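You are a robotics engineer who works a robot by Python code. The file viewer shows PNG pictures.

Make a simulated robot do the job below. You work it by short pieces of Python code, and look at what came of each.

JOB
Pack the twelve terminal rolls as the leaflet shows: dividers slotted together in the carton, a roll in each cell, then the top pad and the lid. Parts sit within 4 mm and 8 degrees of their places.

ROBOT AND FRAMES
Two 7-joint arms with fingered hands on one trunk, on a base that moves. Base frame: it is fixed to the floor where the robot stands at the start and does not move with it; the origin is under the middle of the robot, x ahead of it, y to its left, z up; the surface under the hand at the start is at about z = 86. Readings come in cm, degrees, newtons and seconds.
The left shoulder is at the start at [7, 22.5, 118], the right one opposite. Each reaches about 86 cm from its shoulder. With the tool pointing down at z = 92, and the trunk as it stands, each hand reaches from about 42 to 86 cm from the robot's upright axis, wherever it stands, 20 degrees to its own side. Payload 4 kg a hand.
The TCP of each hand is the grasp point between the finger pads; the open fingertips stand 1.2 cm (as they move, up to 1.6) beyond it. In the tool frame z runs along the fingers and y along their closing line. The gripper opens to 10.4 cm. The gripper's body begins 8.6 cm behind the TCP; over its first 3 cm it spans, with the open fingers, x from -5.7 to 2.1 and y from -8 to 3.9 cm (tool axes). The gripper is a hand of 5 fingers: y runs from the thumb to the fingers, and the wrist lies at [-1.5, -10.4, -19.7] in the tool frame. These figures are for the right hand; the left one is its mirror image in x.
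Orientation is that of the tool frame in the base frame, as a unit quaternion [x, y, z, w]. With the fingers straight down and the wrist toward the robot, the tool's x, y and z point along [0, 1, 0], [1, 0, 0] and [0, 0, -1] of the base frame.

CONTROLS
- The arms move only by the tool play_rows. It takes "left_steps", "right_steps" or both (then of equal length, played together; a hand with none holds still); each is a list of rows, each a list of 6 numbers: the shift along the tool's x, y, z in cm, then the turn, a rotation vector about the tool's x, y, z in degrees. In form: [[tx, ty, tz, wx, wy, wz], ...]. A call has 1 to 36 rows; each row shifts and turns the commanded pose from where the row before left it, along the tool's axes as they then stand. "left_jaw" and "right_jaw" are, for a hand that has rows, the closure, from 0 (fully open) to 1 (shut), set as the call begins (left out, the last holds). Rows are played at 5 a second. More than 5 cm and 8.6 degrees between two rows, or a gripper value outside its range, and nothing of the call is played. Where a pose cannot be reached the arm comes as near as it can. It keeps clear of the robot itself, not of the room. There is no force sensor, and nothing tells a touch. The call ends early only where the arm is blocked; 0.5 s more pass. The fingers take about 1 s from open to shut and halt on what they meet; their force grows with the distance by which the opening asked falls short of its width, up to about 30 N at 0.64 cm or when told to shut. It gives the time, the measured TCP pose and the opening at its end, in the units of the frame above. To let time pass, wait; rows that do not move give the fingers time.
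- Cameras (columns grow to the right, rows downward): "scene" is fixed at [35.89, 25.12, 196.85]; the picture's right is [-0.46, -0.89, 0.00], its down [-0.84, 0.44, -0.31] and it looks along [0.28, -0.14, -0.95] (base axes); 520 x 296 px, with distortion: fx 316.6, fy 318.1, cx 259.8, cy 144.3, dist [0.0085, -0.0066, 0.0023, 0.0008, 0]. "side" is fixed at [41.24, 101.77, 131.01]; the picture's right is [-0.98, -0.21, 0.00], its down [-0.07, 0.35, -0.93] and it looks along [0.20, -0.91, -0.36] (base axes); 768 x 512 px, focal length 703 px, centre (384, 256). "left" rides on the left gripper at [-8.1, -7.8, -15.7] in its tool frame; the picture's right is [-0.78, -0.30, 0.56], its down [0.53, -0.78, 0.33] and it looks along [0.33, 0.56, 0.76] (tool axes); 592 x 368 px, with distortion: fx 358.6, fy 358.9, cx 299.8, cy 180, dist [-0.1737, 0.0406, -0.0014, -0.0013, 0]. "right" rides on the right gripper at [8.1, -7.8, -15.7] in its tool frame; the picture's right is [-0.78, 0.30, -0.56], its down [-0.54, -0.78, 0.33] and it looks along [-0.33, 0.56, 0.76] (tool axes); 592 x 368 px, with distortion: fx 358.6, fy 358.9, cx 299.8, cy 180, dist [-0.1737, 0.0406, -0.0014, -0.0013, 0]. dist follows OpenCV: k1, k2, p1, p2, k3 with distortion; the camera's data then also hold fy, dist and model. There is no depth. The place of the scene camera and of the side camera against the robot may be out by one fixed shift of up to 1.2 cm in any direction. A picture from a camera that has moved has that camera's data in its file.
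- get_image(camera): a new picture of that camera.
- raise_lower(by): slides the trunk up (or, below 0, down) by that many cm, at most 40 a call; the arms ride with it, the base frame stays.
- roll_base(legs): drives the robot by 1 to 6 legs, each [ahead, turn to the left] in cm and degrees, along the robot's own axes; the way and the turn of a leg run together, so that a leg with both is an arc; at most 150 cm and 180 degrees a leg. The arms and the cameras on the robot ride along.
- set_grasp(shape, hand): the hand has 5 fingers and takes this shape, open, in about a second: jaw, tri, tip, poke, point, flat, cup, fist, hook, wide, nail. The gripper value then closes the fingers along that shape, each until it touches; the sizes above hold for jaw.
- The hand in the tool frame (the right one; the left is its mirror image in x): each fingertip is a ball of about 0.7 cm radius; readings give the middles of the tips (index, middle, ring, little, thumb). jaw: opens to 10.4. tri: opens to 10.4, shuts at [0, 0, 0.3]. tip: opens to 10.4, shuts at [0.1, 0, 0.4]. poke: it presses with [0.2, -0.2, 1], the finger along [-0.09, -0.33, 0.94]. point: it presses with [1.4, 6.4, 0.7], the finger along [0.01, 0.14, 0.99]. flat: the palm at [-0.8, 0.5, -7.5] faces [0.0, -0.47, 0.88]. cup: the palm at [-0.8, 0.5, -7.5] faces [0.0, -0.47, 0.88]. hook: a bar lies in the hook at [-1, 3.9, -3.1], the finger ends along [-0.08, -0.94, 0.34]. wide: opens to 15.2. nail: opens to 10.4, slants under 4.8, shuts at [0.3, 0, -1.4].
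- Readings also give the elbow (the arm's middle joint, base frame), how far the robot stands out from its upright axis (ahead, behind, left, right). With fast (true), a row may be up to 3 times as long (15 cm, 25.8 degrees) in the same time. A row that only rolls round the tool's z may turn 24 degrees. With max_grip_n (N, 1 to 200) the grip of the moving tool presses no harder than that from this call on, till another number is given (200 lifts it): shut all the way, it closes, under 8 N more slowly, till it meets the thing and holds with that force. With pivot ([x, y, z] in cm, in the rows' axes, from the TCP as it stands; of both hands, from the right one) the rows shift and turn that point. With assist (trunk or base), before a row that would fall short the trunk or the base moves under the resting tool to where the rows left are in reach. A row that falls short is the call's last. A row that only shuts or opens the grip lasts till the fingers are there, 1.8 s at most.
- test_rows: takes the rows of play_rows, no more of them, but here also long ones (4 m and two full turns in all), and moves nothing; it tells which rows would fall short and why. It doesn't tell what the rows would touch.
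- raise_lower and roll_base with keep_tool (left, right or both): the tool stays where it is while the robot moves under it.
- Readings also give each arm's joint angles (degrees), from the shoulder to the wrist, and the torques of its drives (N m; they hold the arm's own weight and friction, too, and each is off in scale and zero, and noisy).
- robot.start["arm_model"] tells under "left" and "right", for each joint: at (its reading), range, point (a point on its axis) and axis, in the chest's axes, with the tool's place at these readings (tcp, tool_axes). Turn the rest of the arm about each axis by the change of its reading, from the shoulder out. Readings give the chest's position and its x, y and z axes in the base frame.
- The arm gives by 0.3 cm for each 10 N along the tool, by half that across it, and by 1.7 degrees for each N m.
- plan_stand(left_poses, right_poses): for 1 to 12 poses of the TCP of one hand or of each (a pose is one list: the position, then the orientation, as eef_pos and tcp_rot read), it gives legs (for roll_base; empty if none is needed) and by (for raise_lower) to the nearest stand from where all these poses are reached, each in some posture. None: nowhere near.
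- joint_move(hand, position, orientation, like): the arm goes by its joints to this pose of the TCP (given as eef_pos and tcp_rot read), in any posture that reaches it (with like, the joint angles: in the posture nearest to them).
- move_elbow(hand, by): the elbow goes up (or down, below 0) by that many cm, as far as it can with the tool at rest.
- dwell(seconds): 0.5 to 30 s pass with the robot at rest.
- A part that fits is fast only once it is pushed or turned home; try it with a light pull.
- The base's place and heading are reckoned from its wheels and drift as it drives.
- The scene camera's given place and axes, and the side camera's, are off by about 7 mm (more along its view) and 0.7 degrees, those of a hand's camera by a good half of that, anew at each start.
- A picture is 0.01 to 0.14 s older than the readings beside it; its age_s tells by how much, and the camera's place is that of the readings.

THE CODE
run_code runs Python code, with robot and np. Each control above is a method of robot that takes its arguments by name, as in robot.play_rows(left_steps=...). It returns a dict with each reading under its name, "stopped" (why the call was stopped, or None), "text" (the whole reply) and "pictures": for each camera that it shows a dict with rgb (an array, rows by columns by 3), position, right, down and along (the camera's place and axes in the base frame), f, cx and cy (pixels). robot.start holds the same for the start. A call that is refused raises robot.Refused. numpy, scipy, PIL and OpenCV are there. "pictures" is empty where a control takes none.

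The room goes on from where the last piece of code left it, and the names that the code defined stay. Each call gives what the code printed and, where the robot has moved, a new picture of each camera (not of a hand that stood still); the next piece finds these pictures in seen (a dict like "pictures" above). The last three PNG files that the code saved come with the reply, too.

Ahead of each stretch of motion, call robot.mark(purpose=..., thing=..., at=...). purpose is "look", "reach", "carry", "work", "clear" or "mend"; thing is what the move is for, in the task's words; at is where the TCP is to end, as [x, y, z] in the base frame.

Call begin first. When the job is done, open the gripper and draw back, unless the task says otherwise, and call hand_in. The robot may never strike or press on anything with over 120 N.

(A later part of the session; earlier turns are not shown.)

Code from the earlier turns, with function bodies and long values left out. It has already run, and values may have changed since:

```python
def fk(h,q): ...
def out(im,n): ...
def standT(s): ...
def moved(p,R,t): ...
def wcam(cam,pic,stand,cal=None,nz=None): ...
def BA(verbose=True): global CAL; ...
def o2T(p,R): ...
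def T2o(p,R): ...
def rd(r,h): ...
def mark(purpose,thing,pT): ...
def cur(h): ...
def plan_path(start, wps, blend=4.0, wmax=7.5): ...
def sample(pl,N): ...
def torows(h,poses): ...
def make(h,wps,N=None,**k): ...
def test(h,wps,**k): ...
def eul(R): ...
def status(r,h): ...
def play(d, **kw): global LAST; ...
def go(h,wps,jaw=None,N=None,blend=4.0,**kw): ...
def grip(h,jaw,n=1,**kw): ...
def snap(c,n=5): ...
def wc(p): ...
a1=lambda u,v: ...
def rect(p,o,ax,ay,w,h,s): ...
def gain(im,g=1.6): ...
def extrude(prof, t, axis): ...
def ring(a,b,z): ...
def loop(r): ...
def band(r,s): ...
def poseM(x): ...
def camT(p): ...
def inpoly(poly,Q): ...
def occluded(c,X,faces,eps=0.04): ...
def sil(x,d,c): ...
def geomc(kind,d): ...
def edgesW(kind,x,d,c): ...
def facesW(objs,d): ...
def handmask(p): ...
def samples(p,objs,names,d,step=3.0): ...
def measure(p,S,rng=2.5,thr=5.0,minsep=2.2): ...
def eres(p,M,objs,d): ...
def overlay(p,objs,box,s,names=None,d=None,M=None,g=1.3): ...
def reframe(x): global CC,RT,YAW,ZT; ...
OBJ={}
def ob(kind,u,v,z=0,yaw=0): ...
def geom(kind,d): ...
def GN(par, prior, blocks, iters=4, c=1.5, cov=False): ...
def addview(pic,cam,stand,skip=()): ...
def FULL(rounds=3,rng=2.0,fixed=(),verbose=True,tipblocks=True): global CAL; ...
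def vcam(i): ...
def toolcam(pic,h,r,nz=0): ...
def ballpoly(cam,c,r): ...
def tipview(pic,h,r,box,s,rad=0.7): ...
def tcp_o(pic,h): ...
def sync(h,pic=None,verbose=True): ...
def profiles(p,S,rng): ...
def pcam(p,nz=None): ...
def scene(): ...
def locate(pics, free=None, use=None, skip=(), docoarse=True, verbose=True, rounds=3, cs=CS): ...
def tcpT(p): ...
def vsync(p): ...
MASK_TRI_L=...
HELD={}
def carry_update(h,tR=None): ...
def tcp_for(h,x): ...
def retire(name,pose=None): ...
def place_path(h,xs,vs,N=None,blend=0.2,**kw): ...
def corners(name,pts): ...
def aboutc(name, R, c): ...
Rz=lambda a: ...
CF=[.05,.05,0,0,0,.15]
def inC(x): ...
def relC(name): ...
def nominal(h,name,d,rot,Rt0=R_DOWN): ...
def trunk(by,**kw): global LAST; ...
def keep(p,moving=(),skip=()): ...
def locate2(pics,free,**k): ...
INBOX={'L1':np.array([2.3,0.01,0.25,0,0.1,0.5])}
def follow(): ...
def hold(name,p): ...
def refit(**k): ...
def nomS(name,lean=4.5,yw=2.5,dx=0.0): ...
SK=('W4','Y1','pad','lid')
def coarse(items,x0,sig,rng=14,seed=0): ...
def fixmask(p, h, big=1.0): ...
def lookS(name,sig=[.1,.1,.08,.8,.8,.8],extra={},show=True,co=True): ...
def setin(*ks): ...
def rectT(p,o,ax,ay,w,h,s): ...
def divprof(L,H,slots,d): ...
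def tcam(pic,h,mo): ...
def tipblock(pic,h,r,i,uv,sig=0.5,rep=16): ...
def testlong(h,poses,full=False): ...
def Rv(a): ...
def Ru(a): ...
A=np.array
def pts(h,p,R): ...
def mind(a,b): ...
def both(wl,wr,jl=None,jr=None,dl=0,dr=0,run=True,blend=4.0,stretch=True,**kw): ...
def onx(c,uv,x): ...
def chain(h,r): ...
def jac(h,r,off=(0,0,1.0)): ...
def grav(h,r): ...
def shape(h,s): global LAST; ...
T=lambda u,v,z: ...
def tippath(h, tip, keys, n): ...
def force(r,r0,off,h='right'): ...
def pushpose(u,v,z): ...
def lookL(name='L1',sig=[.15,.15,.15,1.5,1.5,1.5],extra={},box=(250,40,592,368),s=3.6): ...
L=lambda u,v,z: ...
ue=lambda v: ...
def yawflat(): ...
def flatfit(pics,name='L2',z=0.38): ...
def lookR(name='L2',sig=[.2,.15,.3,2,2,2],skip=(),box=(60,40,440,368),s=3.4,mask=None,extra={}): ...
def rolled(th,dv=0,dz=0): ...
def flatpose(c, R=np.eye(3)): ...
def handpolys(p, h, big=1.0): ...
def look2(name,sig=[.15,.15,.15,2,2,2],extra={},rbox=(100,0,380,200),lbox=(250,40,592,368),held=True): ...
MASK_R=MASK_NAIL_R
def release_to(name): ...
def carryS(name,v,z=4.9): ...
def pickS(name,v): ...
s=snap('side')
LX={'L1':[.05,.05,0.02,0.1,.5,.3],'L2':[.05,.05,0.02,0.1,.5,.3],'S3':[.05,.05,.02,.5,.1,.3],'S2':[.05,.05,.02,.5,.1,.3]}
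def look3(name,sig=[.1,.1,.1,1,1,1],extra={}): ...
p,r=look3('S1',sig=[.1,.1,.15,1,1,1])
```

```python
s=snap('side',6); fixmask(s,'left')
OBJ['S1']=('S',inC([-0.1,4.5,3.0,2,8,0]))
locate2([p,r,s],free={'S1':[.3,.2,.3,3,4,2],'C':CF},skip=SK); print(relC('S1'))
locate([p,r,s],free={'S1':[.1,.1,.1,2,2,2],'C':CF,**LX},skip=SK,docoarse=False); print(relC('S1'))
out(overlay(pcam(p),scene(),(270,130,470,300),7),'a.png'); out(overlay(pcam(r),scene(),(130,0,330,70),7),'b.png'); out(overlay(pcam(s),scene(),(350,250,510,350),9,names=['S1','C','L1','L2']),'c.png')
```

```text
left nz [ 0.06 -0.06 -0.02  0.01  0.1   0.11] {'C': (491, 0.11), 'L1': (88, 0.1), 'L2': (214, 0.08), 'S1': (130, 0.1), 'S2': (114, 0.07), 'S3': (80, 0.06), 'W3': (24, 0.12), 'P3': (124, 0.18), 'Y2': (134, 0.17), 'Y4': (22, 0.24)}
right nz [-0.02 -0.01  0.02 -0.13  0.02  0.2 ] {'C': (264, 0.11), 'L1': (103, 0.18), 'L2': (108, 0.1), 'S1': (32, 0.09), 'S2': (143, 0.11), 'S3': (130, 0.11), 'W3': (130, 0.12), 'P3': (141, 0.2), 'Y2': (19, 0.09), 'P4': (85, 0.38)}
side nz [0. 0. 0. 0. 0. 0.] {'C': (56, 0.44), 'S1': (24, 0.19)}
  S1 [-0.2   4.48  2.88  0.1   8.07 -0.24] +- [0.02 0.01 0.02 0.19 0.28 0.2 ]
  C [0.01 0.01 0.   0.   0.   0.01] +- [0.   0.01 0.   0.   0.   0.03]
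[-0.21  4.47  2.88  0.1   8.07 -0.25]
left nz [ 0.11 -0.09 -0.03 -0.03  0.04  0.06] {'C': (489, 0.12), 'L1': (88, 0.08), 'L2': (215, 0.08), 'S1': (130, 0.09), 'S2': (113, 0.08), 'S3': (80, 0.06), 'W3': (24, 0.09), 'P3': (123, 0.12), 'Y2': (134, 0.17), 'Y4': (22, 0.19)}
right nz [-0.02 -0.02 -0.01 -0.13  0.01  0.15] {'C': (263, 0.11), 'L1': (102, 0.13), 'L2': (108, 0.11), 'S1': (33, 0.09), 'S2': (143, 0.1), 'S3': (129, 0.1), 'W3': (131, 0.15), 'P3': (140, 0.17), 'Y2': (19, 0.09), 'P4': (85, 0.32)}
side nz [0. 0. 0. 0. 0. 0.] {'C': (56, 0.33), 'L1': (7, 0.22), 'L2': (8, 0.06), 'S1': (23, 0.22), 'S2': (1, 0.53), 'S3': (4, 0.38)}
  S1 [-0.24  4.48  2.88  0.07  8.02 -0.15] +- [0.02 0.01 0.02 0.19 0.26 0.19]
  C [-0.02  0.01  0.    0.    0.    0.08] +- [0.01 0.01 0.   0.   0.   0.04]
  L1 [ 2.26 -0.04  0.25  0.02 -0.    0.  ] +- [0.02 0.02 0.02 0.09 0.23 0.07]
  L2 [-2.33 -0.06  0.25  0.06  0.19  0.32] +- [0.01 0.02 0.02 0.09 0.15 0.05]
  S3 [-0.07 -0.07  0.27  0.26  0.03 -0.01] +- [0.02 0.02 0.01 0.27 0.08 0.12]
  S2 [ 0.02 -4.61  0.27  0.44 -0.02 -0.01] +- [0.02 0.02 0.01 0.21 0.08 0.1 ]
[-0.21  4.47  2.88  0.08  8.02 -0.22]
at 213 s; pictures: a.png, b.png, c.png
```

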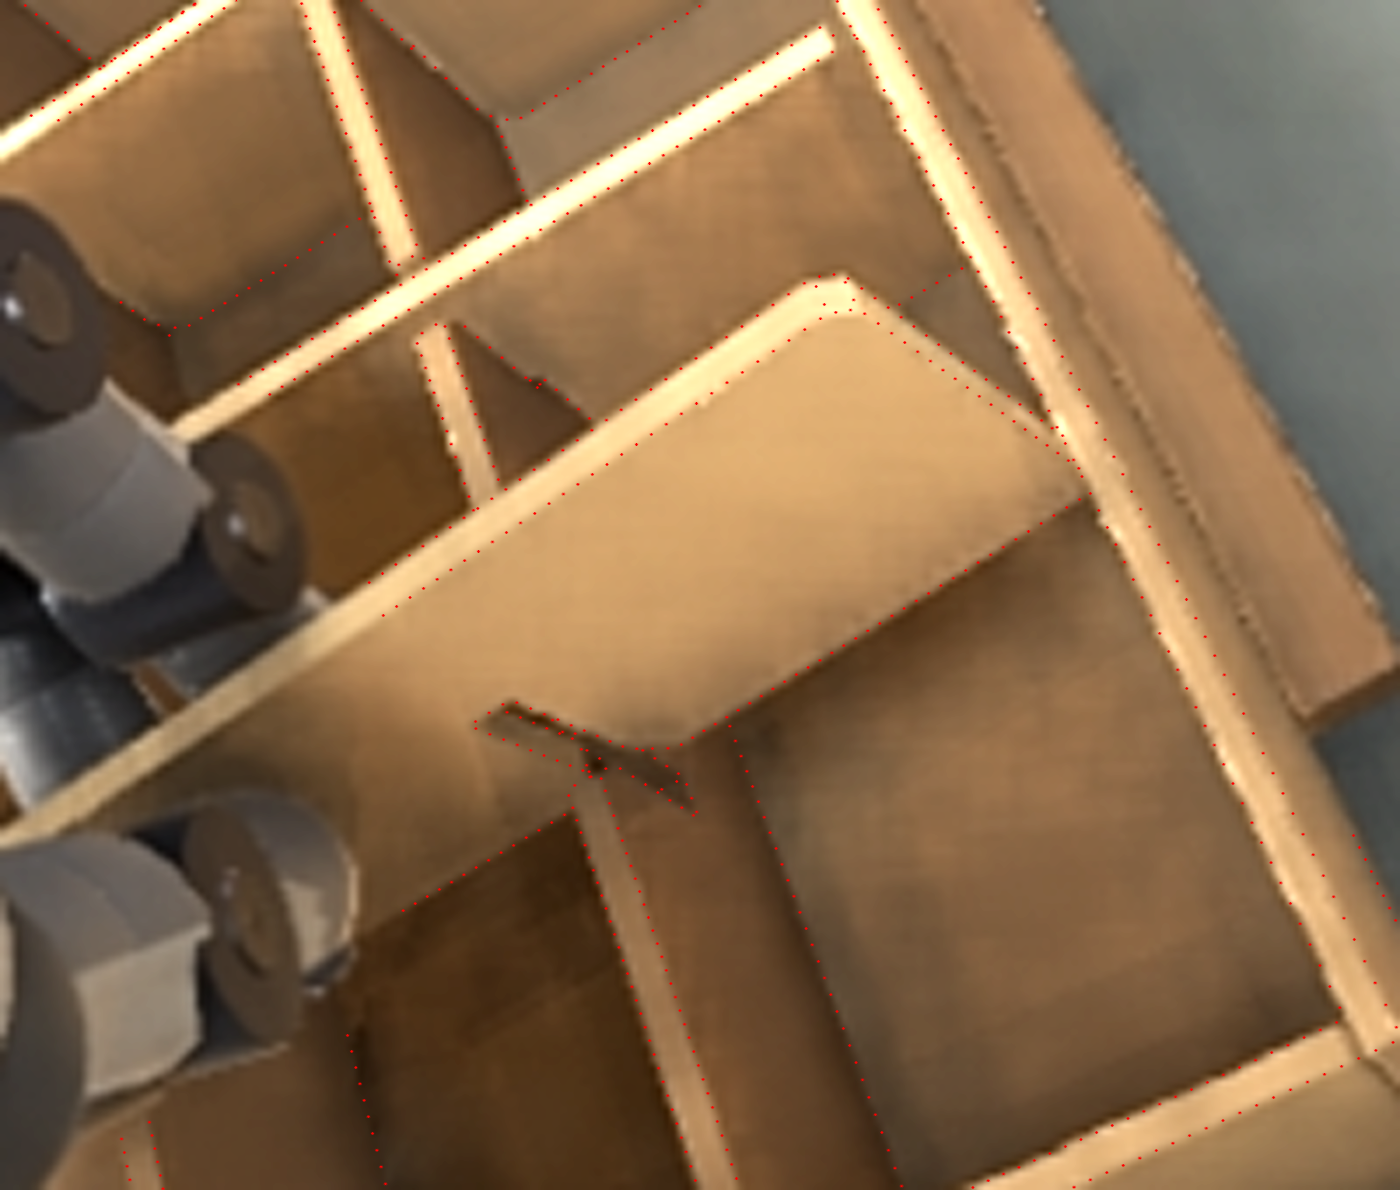

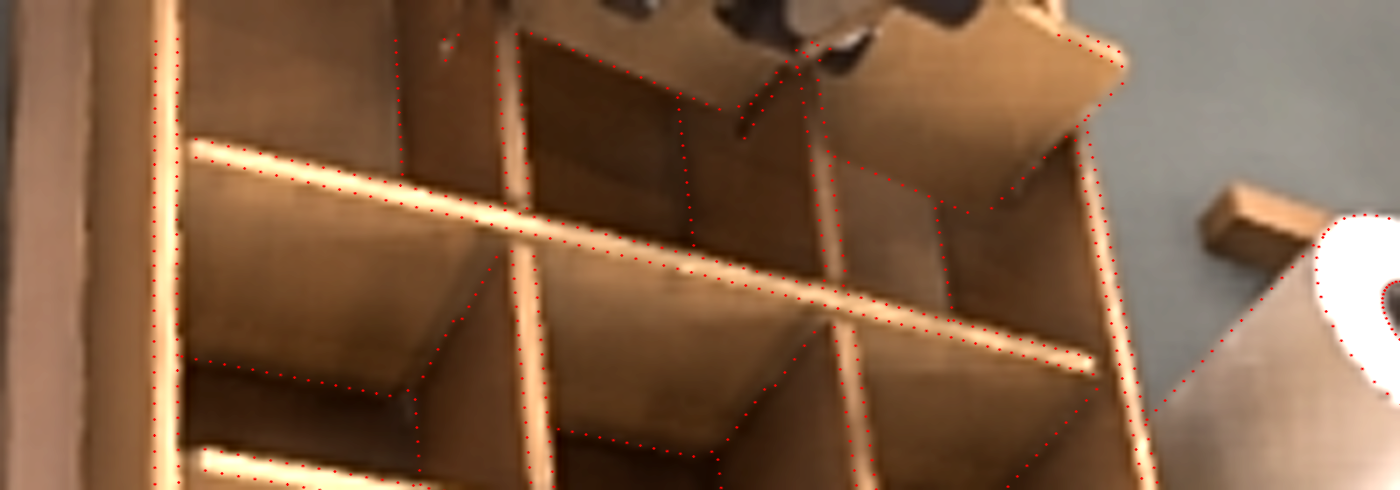

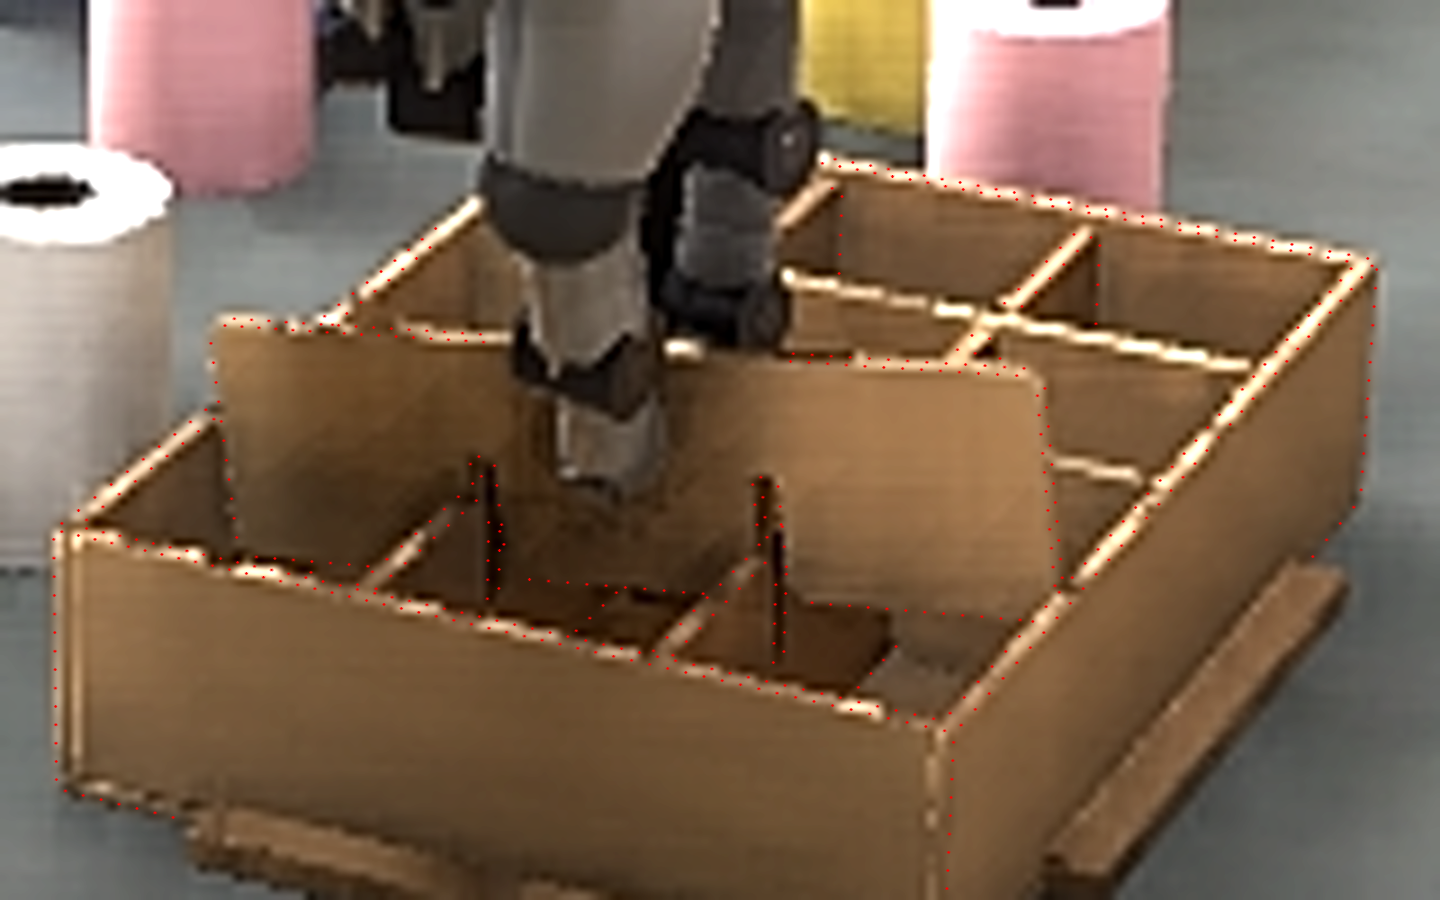

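```python
setin('L1','L2','S2','S3'); hold('S1',p); vsync(p)
x1=inC([0.02,4.5,3.8,0,0.8,0]); xm=inC([-0.1,4.49,3.35,0,4.5,-0.1]); pt,Rt=tcp_for('left',x1); print(pt,eul(Rt))
mark('mend','short divider',pt)
place_path('left',[xm,x1],[0.3,0.3],N=5)
p,r=look3('S1',sig=[.15,.15,.2,1.5,3,1.5])
```

```text
in hand [-0.09 -0.55  2.88] [-7.69  5.95 -2.49]
seen TCP [-0.11  4.22  5.79] [ -0.47  -5.68 -87.23] minus cmd [-0.04  0.01 -0.01] [-0.02 -0.03  0.06]
[-0.25  4.26  6.71] [  6.78  -6.06 -87.75]
left t 214.7 at [-0.21  4.25  6.46] rot [  6.43  -5.87 -88.09] err [ 0.04 -0.01 -0.25] [ 0.18  0.35 -0.37] w 0.08 elbow [-18.  39.  39.] q [76.7, 62.7, -107.8, 113.2, 105.1, -29.0, -56.8]  
left nz [-0.05  0.02 -0.04  0.14  0.15 -0.2 ] {'C': (475, 0.14), 'L1': (104, 0.24), 'L2': (194, 0.32), 'S1': (134, 0.1), 'S2': (106, 0.13), 'S3': (74, 0.11), 'W3': (26, 0.25), 'P3': (129, 0.17), 'Y2': (131, 0.21), 'Y4': (26, 0.29)}
right nz [ 0.01 -0.04  0.07 -0.23 -0.12  0.15] {'C': (271, 0.23), 'L1': (103, 0.26), 'L2': (103, 0.15), 'S1': (29, 0.2), 'S2': (149, 0.37), 'S3': (137, 0.31), 'W3': (130, 0.54), 'P3': (141, 0.29), 'Y2': (21, 0.2), 'P4': (84, 0.36)}
side nz [0. 0. 0. 0. 0. 0.] {'C': (60, 0.28), 'S1': (37, 0.32)}
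  S1 [-0.18  4.51  3.48 -0.96  2.75  0.03] +- [0.02 0.01 0.02 0.18 0.26 0.2 ]
  C [-0.04  0.04  0.    0.    0.    0.3 ] +- [0.   0.01 0.   0.   0.   0.03]
in hand [-0.18 -0.54  2.92] [-8.94  5.01 -2.03]
seen TCP [-0.3   4.27  6.45] [  6.08  -6.03 -88.06] minus cmd [-0.05  0.01 -0.26] [ 0.01  0.69 -0.39]
seen TCP [ -1.52 -20.05  12.04] [ 0.13  0.34 57.92] minus cmd [0.06 0.01 0.01] [-0.13  0.14  0.03]
S1 [-0.12  4.46  3.48 -0.96  2.75 -0.28]
at 215 s; pictures: scene, left, side, a.png, b.png
```

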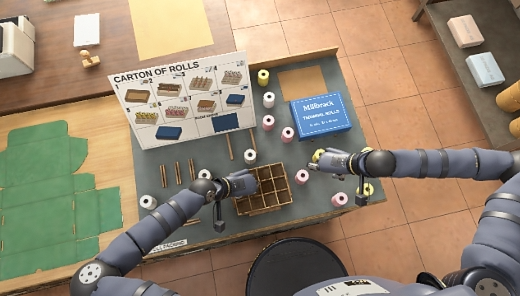

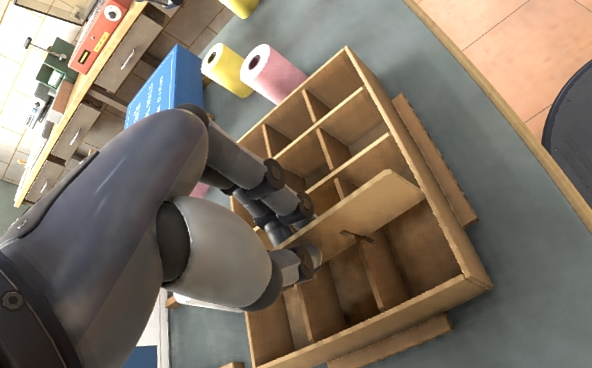

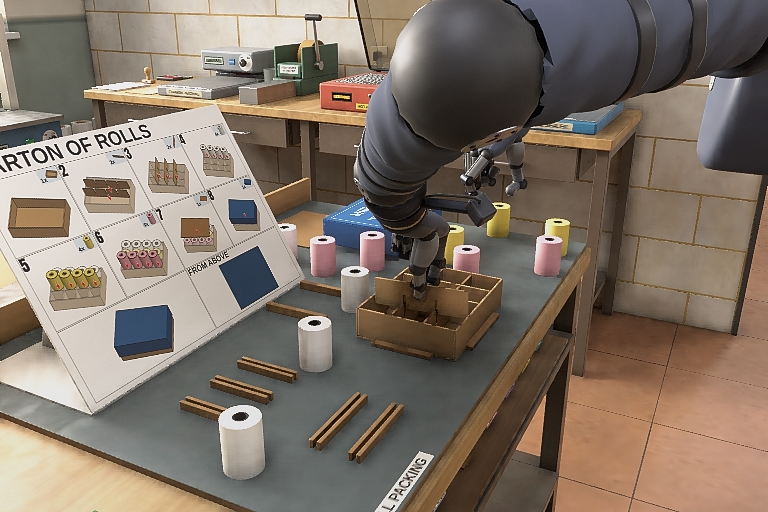

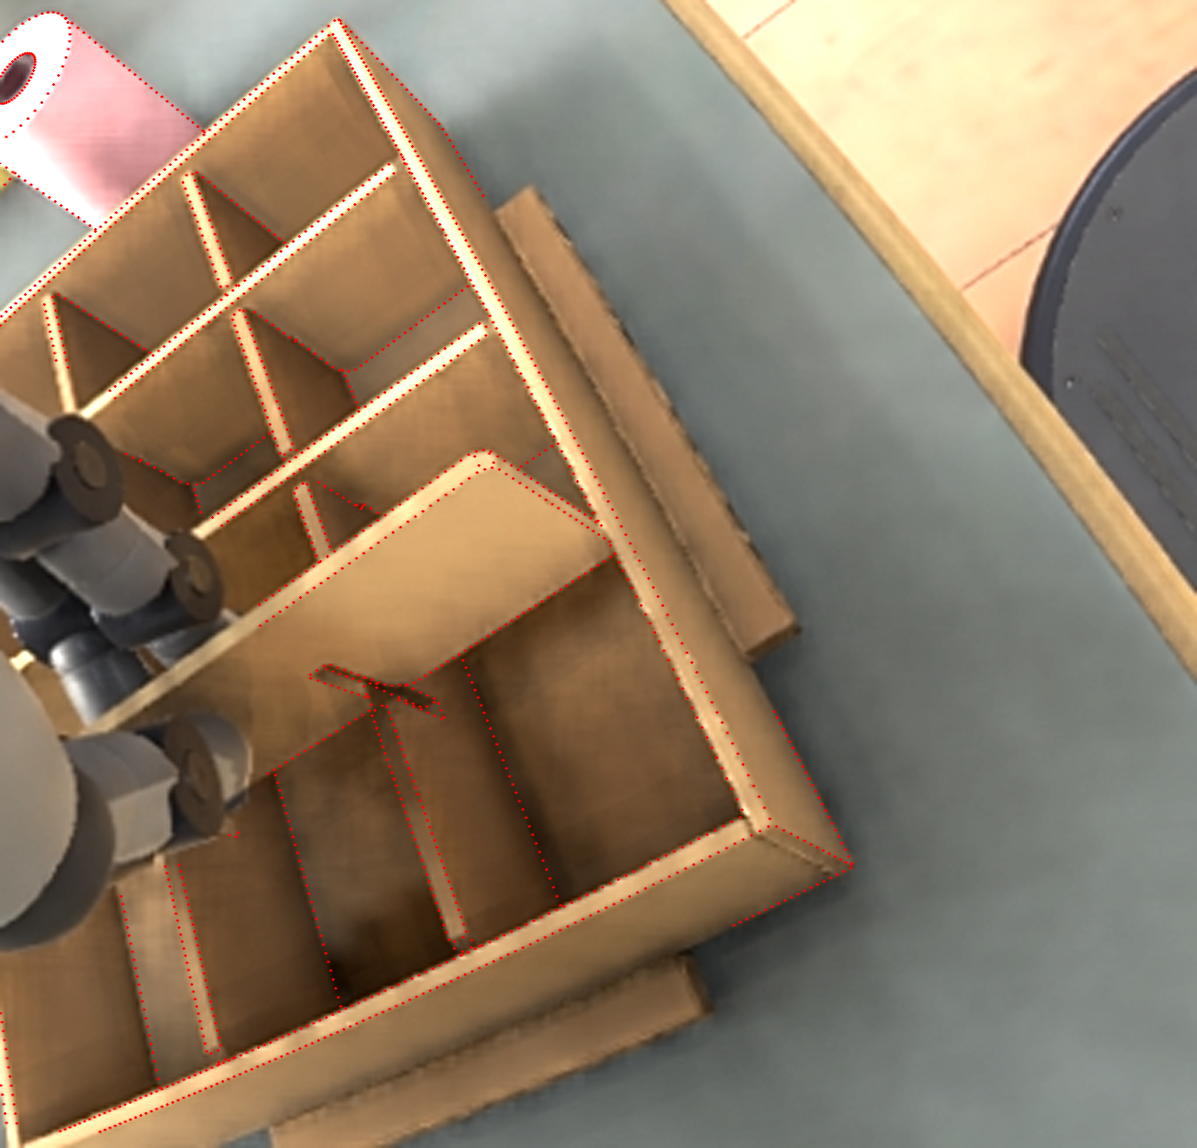

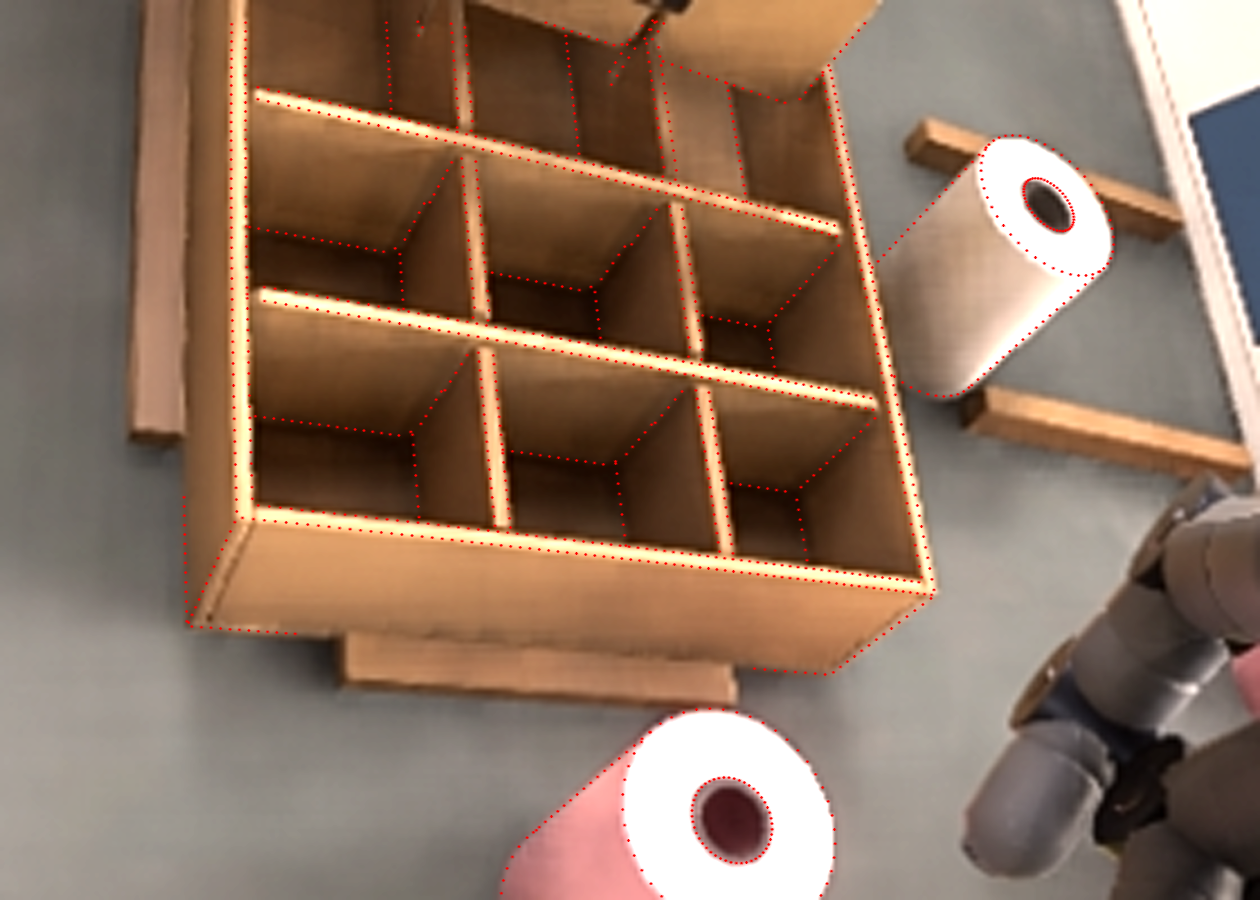

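```python
s=snap('side',6); fixmask(s,'left')
CT=[.08,.08,.08,.8,.8,.4]
for it in range(3):
    locate([p,r,s],free={'S1':[.1,.1,.1,1,1,1],'C':CT},skip=SK+('L1','L2','S2','S3'),docoarse=False,verbose=it==2); follow()
print(relC('S1'),OBJ['C'][1])
locate([p,r,s],free={'S1':[.1,.1,.1,1,1,1],'C':CT,**{k:[.06,.06,.06,.5,.5,.3] for k in INBOX}},skip=SK,docoarse=False); print({k:relC(k) for k in list(INBOX)+['S1']})
hold('S1',p); vsync(p); vsync(r)
out(overlay(pcam(p),scene(),(270,130,470,300),7),'a.png'); out(overlay(pcam(s),scene(),(350,250,510,370),9,names=['S1','C','L1','L2']),'c.png')
```

```text
left nz [ 0.01 -0.07 -0.08 -0.05 -0.05  0.03] {'C': (479, 0.13), 'S1': (136, 0.1), 'W3': (22, 0.11), 'P3': (128, 0.15), 'Y2': (130, 0.18), 'Y4': (24, 0.15)}
right nz [-0.01 -0.01 -0.   -0.12 -0.02  0.14] {'C': (273, 0.11), 'S1': (30, 0.14), 'W3': (128, 0.15), 'P3': (141, 0.18), 'Y2': (20, 0.11), 'P4': (85, 0.31)}
side nz [0. 0. 0. 0. 0. 0.] {'C': (57, 0.35), 'S1': (38, 0.16)}
  S1 [-0.19  4.52  3.53 -0.82  2.41  0.13] +- [0.02 0.02 0.02 0.19 0.24 0.19]
  C [-0.01  0.06  0.07  0.04 -0.55  0.37] +- [0.01 0.02 0.02 0.1  0.09 0.04]
[-0.11  4.47  3.46 -0.85  2.96 -0.23] [-0.01  0.06  0.07  0.04 -0.55  0.37]
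left nz [ 0.01 -0.07 -0.08 -0.05 -0.04  0.04] {'C': (474, 0.13), 'L1': (99, 0.09), 'L2': (196, 0.09), 'S1': (134, 0.09), 'S2': (107, 0.1), 'S3': (73, 0.05), 'W3': (22, 0.11), 'P3': (128, 0.15), 'Y2': (130, 0.18), 'Y4': (24, 0.15)}
right nz [-0.01 -0.01  0.   -0.12 -0.02  0.13] {'C': (272, 0.11), 'L1': (104, 0.09), 'L2': (105, 0.11), 'S1': (29, 0.15), 'S2': (147, 0.11), 'S3': (142, 0.09), 'W3': (128, 0.15), 'P3': (141, 0.17), 'Y2': (20, 0.11), 'P4': (85, 0.31)}
side nz [0. 0. 0. 0. 0. 0.] {'C': (57, 0.38), 'L1': (5, 0.31), 'L2': (9, 0.17), 'S1': (38, 0.14), 'S2': (2, 0.17), 'S3': (13, 0.21)}
  S1 [-0.18  4.52  3.53 -0.8   2.41  0.13] +- [0.02 0.02 0.02 0.19 0.25 0.19]
  C [-0.01  0.06  0.07  0.06 -0.55  0.37] +- [0.01 0.02 0.02 0.1  0.08 0.04]
  L1 [ 2.27  0.01  0.36  0.07 -0.4   0.27] +- [0.02 0.03 0.03 0.22 0.22 0.15]
  L2 [-2.3  -0.03  0.31  0.01 -0.62  0.58] +- [0.02 0.03 0.03 0.2  0.2  0.09]
  S3 [-0.05 -0.02  0.34  0.32 -0.64  0.33] +- [0.03 0.02 0.01 0.28 0.16 0.13]
  S2 [ 0.05 -4.57  0.35  0.42 -0.65  0.32] +- [0.02 0.02 0.01 0.23 0.14 0.11]
{'L1': array([ 2.28, -0.07,  0.27,  0.01,  0.15, -0.09]), 'L2': array([-2.29, -0.07,  0.26, -0.04, -0.06,  0.21]), 'S3': array([-0.04, -0.08,  0.27,  0.27, -0.09, -0.03]), 'S2': array([ 0.03, -4.63,  0.28,  0.36, -0.1 , -0.05]), 'S1': array([-0.11,  4.47,  3.46, -0.85,  2.96, -0.23])}
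in hand [-0.17 -0.54  2.93] [-8.92  5.05 -1.97]
seen TCP [-0.33  4.28  6.51] [  6.41  -5.9  -88.06] minus cmd [-0.03  0.01  0.06] [ 0.14 -0.33  0.04]
seen TCP [ -1.54 -20.07  12.1 ] [ 0.08  0.21 57.96] minus cmd [-0.02 -0.01  0.05] [ 0.08 -0.12  0.03]
at 215 s; pictures: a.png, c.png
```

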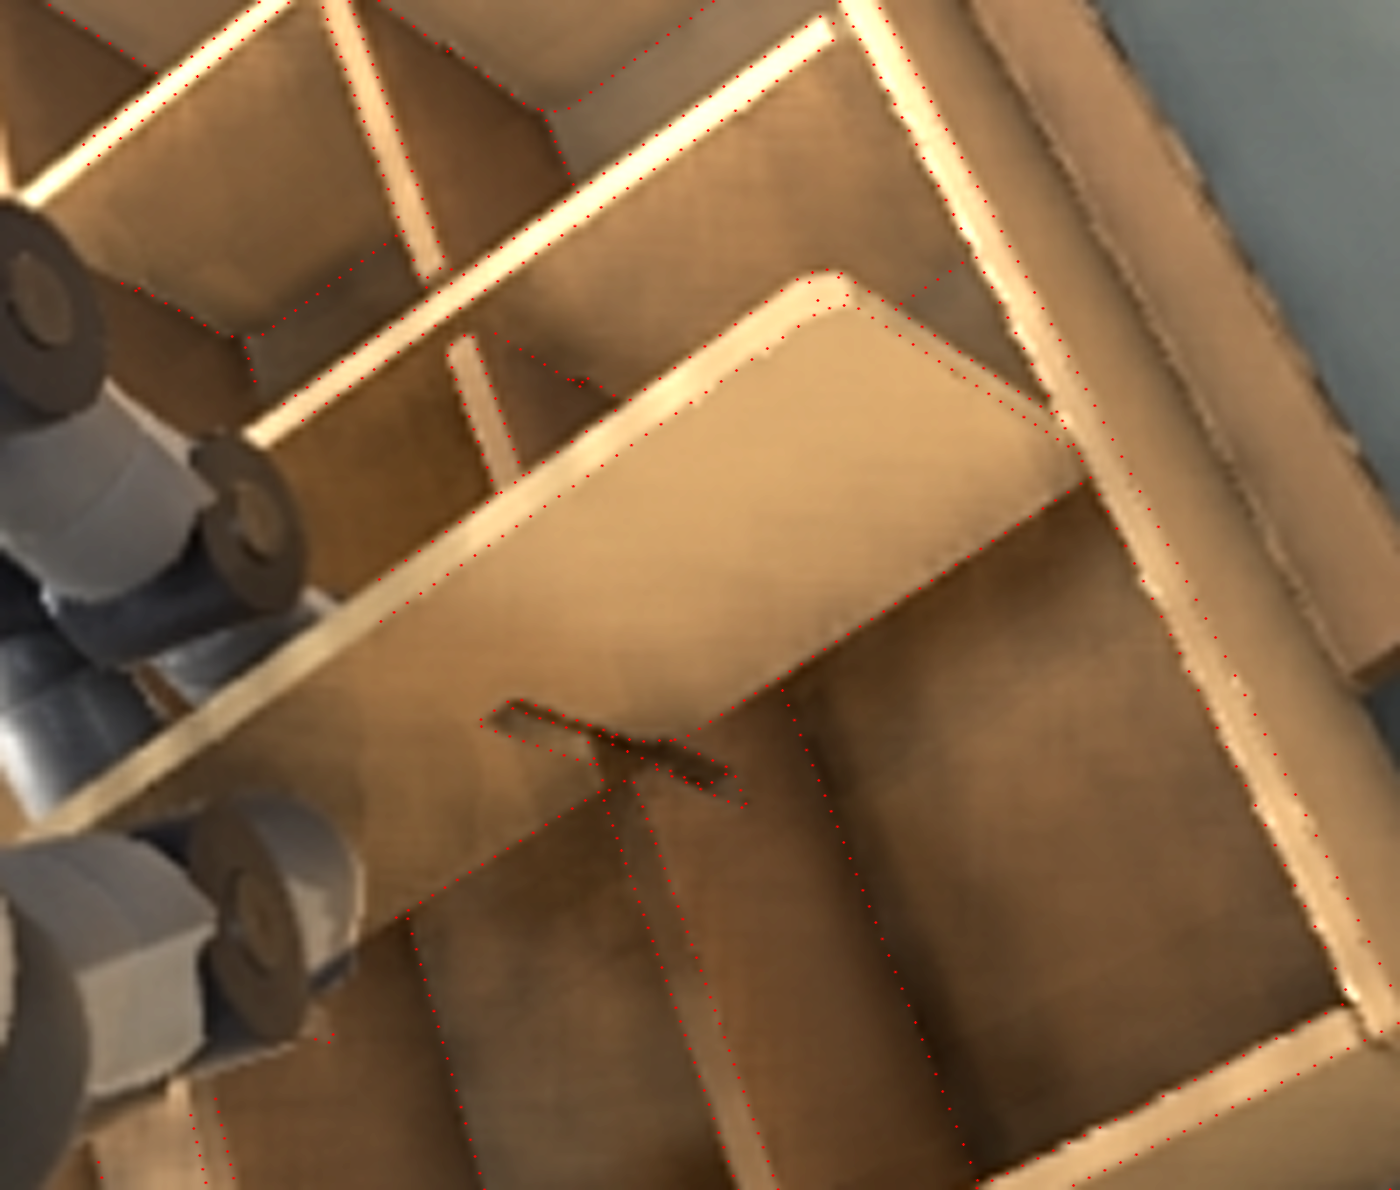

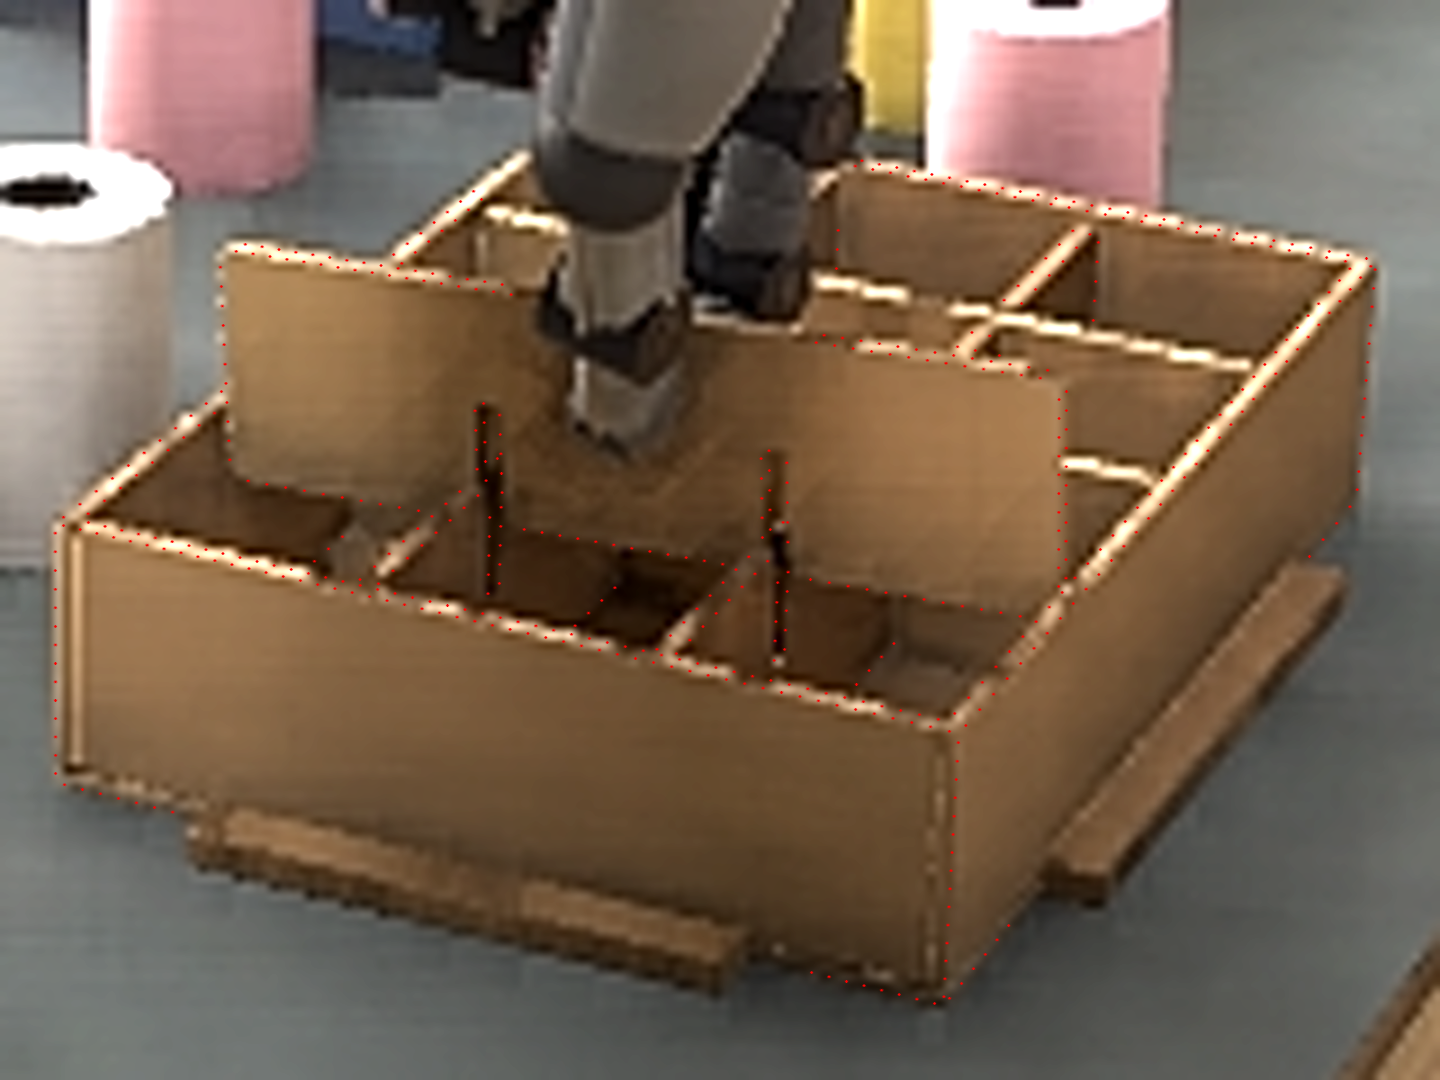

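```python
setin('L1','L2','S2','S3')
OBJ['C']=('C',A([0.0,0.06,0,0,0,0.3])); follow()
place_path('left',[inC([0.03,4.5,3.55,0,0.2,0])],[0.3],N=3)
def look3(name,sig=[.1,.1,.1,1,1,1],extra={},CT=[.05,.05,.02,.1,.3,.2]):
    p=snap('left',6); p['mask']=MASK_TRI_L; r=snap('right',6); r['mask']=MASK_R+handpolys(r,'left',1.15); s=snap('side'); fixmask(s,'left')
    locate([p,r,s],free={name:sig,'C':CT},skip=SK+tuple(INBOX),verbose=False); follow()
    locate([p,r,s],free={name:sig,'C':CT,**extra},skip=SK,docoarse=False); hold(name,p); vsync(p); vsync(r); print(name,relC(name)); follow()
    out(overlay(pcam(p),scene(),(250,40,592,368),3.5),'a.png'); out(overlay(pcam(r),scene(),(100,0,380,200),4.5),'b.png'); return p,r
p,r=look3('S1',sig=[.15,.15,.15,1.5,2,1.5])
```

```text
left t 215.4 at [-0.21  4.28  6.43] rot [  8.79  -5.27 -87.95] err [ 0.05  0.   -0.08] [-0.1  -0.13  0.17] w 0.01 elbow [-18.  39.  39.] q [77.5, 63.1, -109.1, 114.8, 99.9, -27.0, -53.1]  
left nz [ 0.11 -0.08 -0.    0.01  0.03  0.03] {'C': (489, 0.13), 'L1': (100, 0.12), 'L2': (190, 0.14), 'S1': (134, 0.13), 'S2': (107, 0.18), 'S3': (74, 0.08), 'W3': (8, 0.46), 'P3': (128, 0.15), 'Y2': (131, 0.15), 'Y4': (19, 0.23)}
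right nz [-0.11 -0.    0.07 -0.14  0.15  0.07] {'C': (266, 0.13), 'L1': (104, 0.1), 'L2': (104, 0.12), 'S1': (27, 0.25), 'S2': (151, 0.39), 'S3': (141, 0.21), 'W3': (129, 0.3), 'P3': (140, 0.33), 'Y2': (20, 0.15), 'P4': (85, 0.31)}
side nz [0. 0. 0. 0. 0. 0.] {'C': (58, 0.27), 'S1': (37, 0.13)}
  S1 [-0.18  4.56  3.44  0.19  3.05  0.89] +- [0.02 0.01 0.02 0.2  0.26 0.2 ]
  C [-0.    0.02  0.05  0.04 -0.59  0.45] +- [0.01 0.01 0.01 0.07 0.07 0.03]
in hand [-0.3  -0.55  2.98] [-11.77   5.46  -1.46]
seen TCP [-0.32  4.28  6.47] [  8.67  -5.3  -87.93] minus cmd [-0.07  0.   -0.04] [-0.12 -0.02  0.18]
seen TCP [ -1.56 -20.05  12.03] [-0.11  0.17 57.94] minus cmd [-0.02  0.02 -0.07] [-0.06 -0.18 -0.01]
S1 [-0.11  4.54  3.39  0.17  3.64  0.44]
at 215 s; pictures: scene, side, a.png, b.png
```

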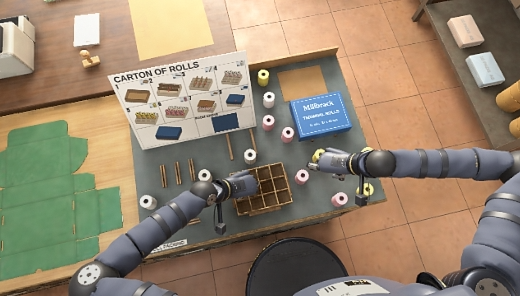

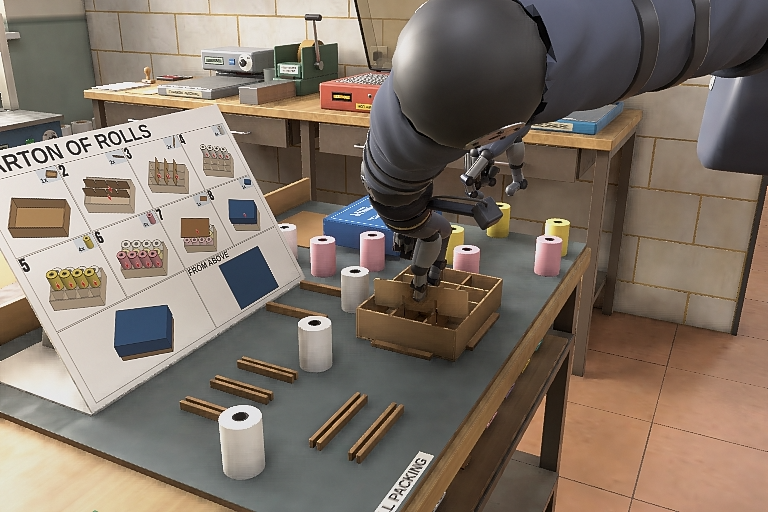

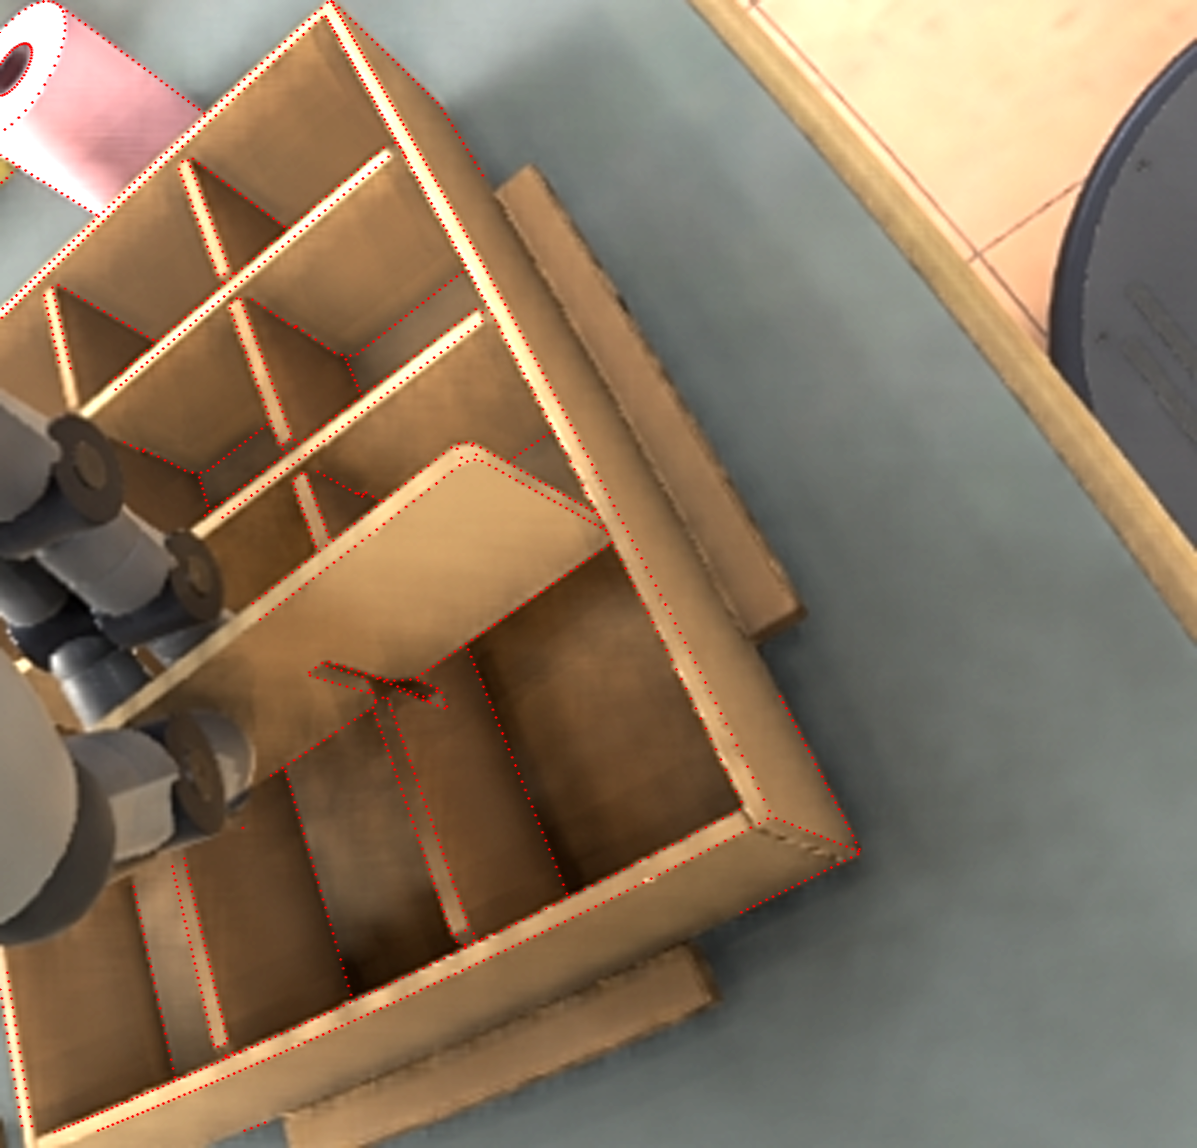

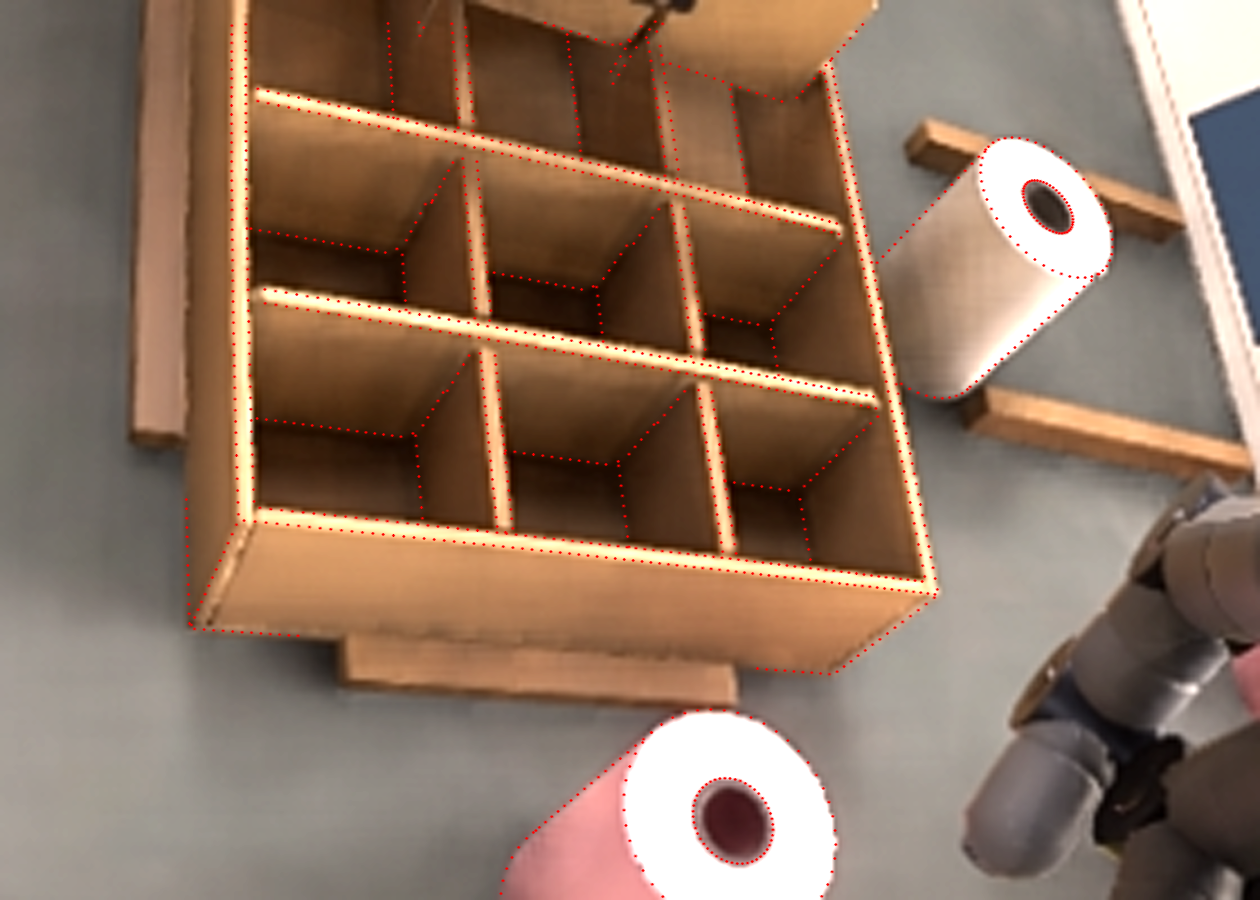

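```python
p0,R0=cur('left')
go('left',[(p0+[0.2,-0.02,0.05],R0,0.1)],N=2); carry_update('left')
OBJ['C']=('C',A([0.0,0.04,0.02,0,-0.2,0.3])); follow()
p,r=look3('S1',sig=[.15,.15,.15,1.5,2,1.5],CT=[.08,.05,.05,.1,.5,.3])
```

```text
left t 216.0 at [0.02 4.24 6.65] rot [  8.79  -5.27 -87.95] err [ 0.14 -0.02  0.13] [ 0.03 -0.11 -0.01] w 0.01 elbow [-18.  39.  39.] q [77.5, 62.9, -108.9, 114.5, 100.2, -27.2, -53.3]  
left nz [ 0.02 -0.21 -0.03 -0.12  0.06  0.04] {'C': (489, 0.12), 'L1': (108, 0.11), 'L2': (196, 0.13), 'S1': (140, 0.14), 'S2': (110, 0.25), 'S3': (71, 0.1), 'W3': (6, 0.77), 'P3': (128, 0.16), 'Y2': (132, 0.15), 'Y4': (18, 0.38)}
right nz [-0.1  -0.01  0.06 -0.15  0.12  0.1 ] {'C': (271, 0.13), 'L1': (106, 0.13), 'L2': (105, 0.13), 'S1': (28, 0.1), 'S2': (149, 0.39), 'S3': (136, 0.22), 'W3': (131, 0.31), 'P3': (140, 0.29), 'Y2': (20, 0.16), 'P4': (86, 0.32)}
side nz [0. 0. 0. 0. 0. 0.] {'C': (60, 0.23), 'S1': (38, 0.22)}
  S1 [ 0.01  4.46  3.5  -0.87  1.54  3.72] +- [0.02 0.01 0.02 0.19 0.25 0.2 ]
  C [-0.01  0.01  0.01  0.06  0.17  0.42] +- [0.01 0.01 0.01 0.07 0.07 0.03]
in hand [-0.27 -0.5   3.02] [-10.11   4.49   1.34]
seen TCP [-0.16  4.23  6.56] [  8.63  -5.22 -87.89] minus cmd [-0.04 -0.03  0.04] [0.08 0.04 0.04]
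seen TCP [ -1.57 -20.05  12.04] [-0.07  0.17 57.93] minus cmd [-0.01 -0.    0.01] [ 0.01  0.03 -0.01]
S1 [ 0.05  4.46  3.48 -0.93  1.38  3.29]
at 216 s; pictures: scene, side, a.png, b.png
```

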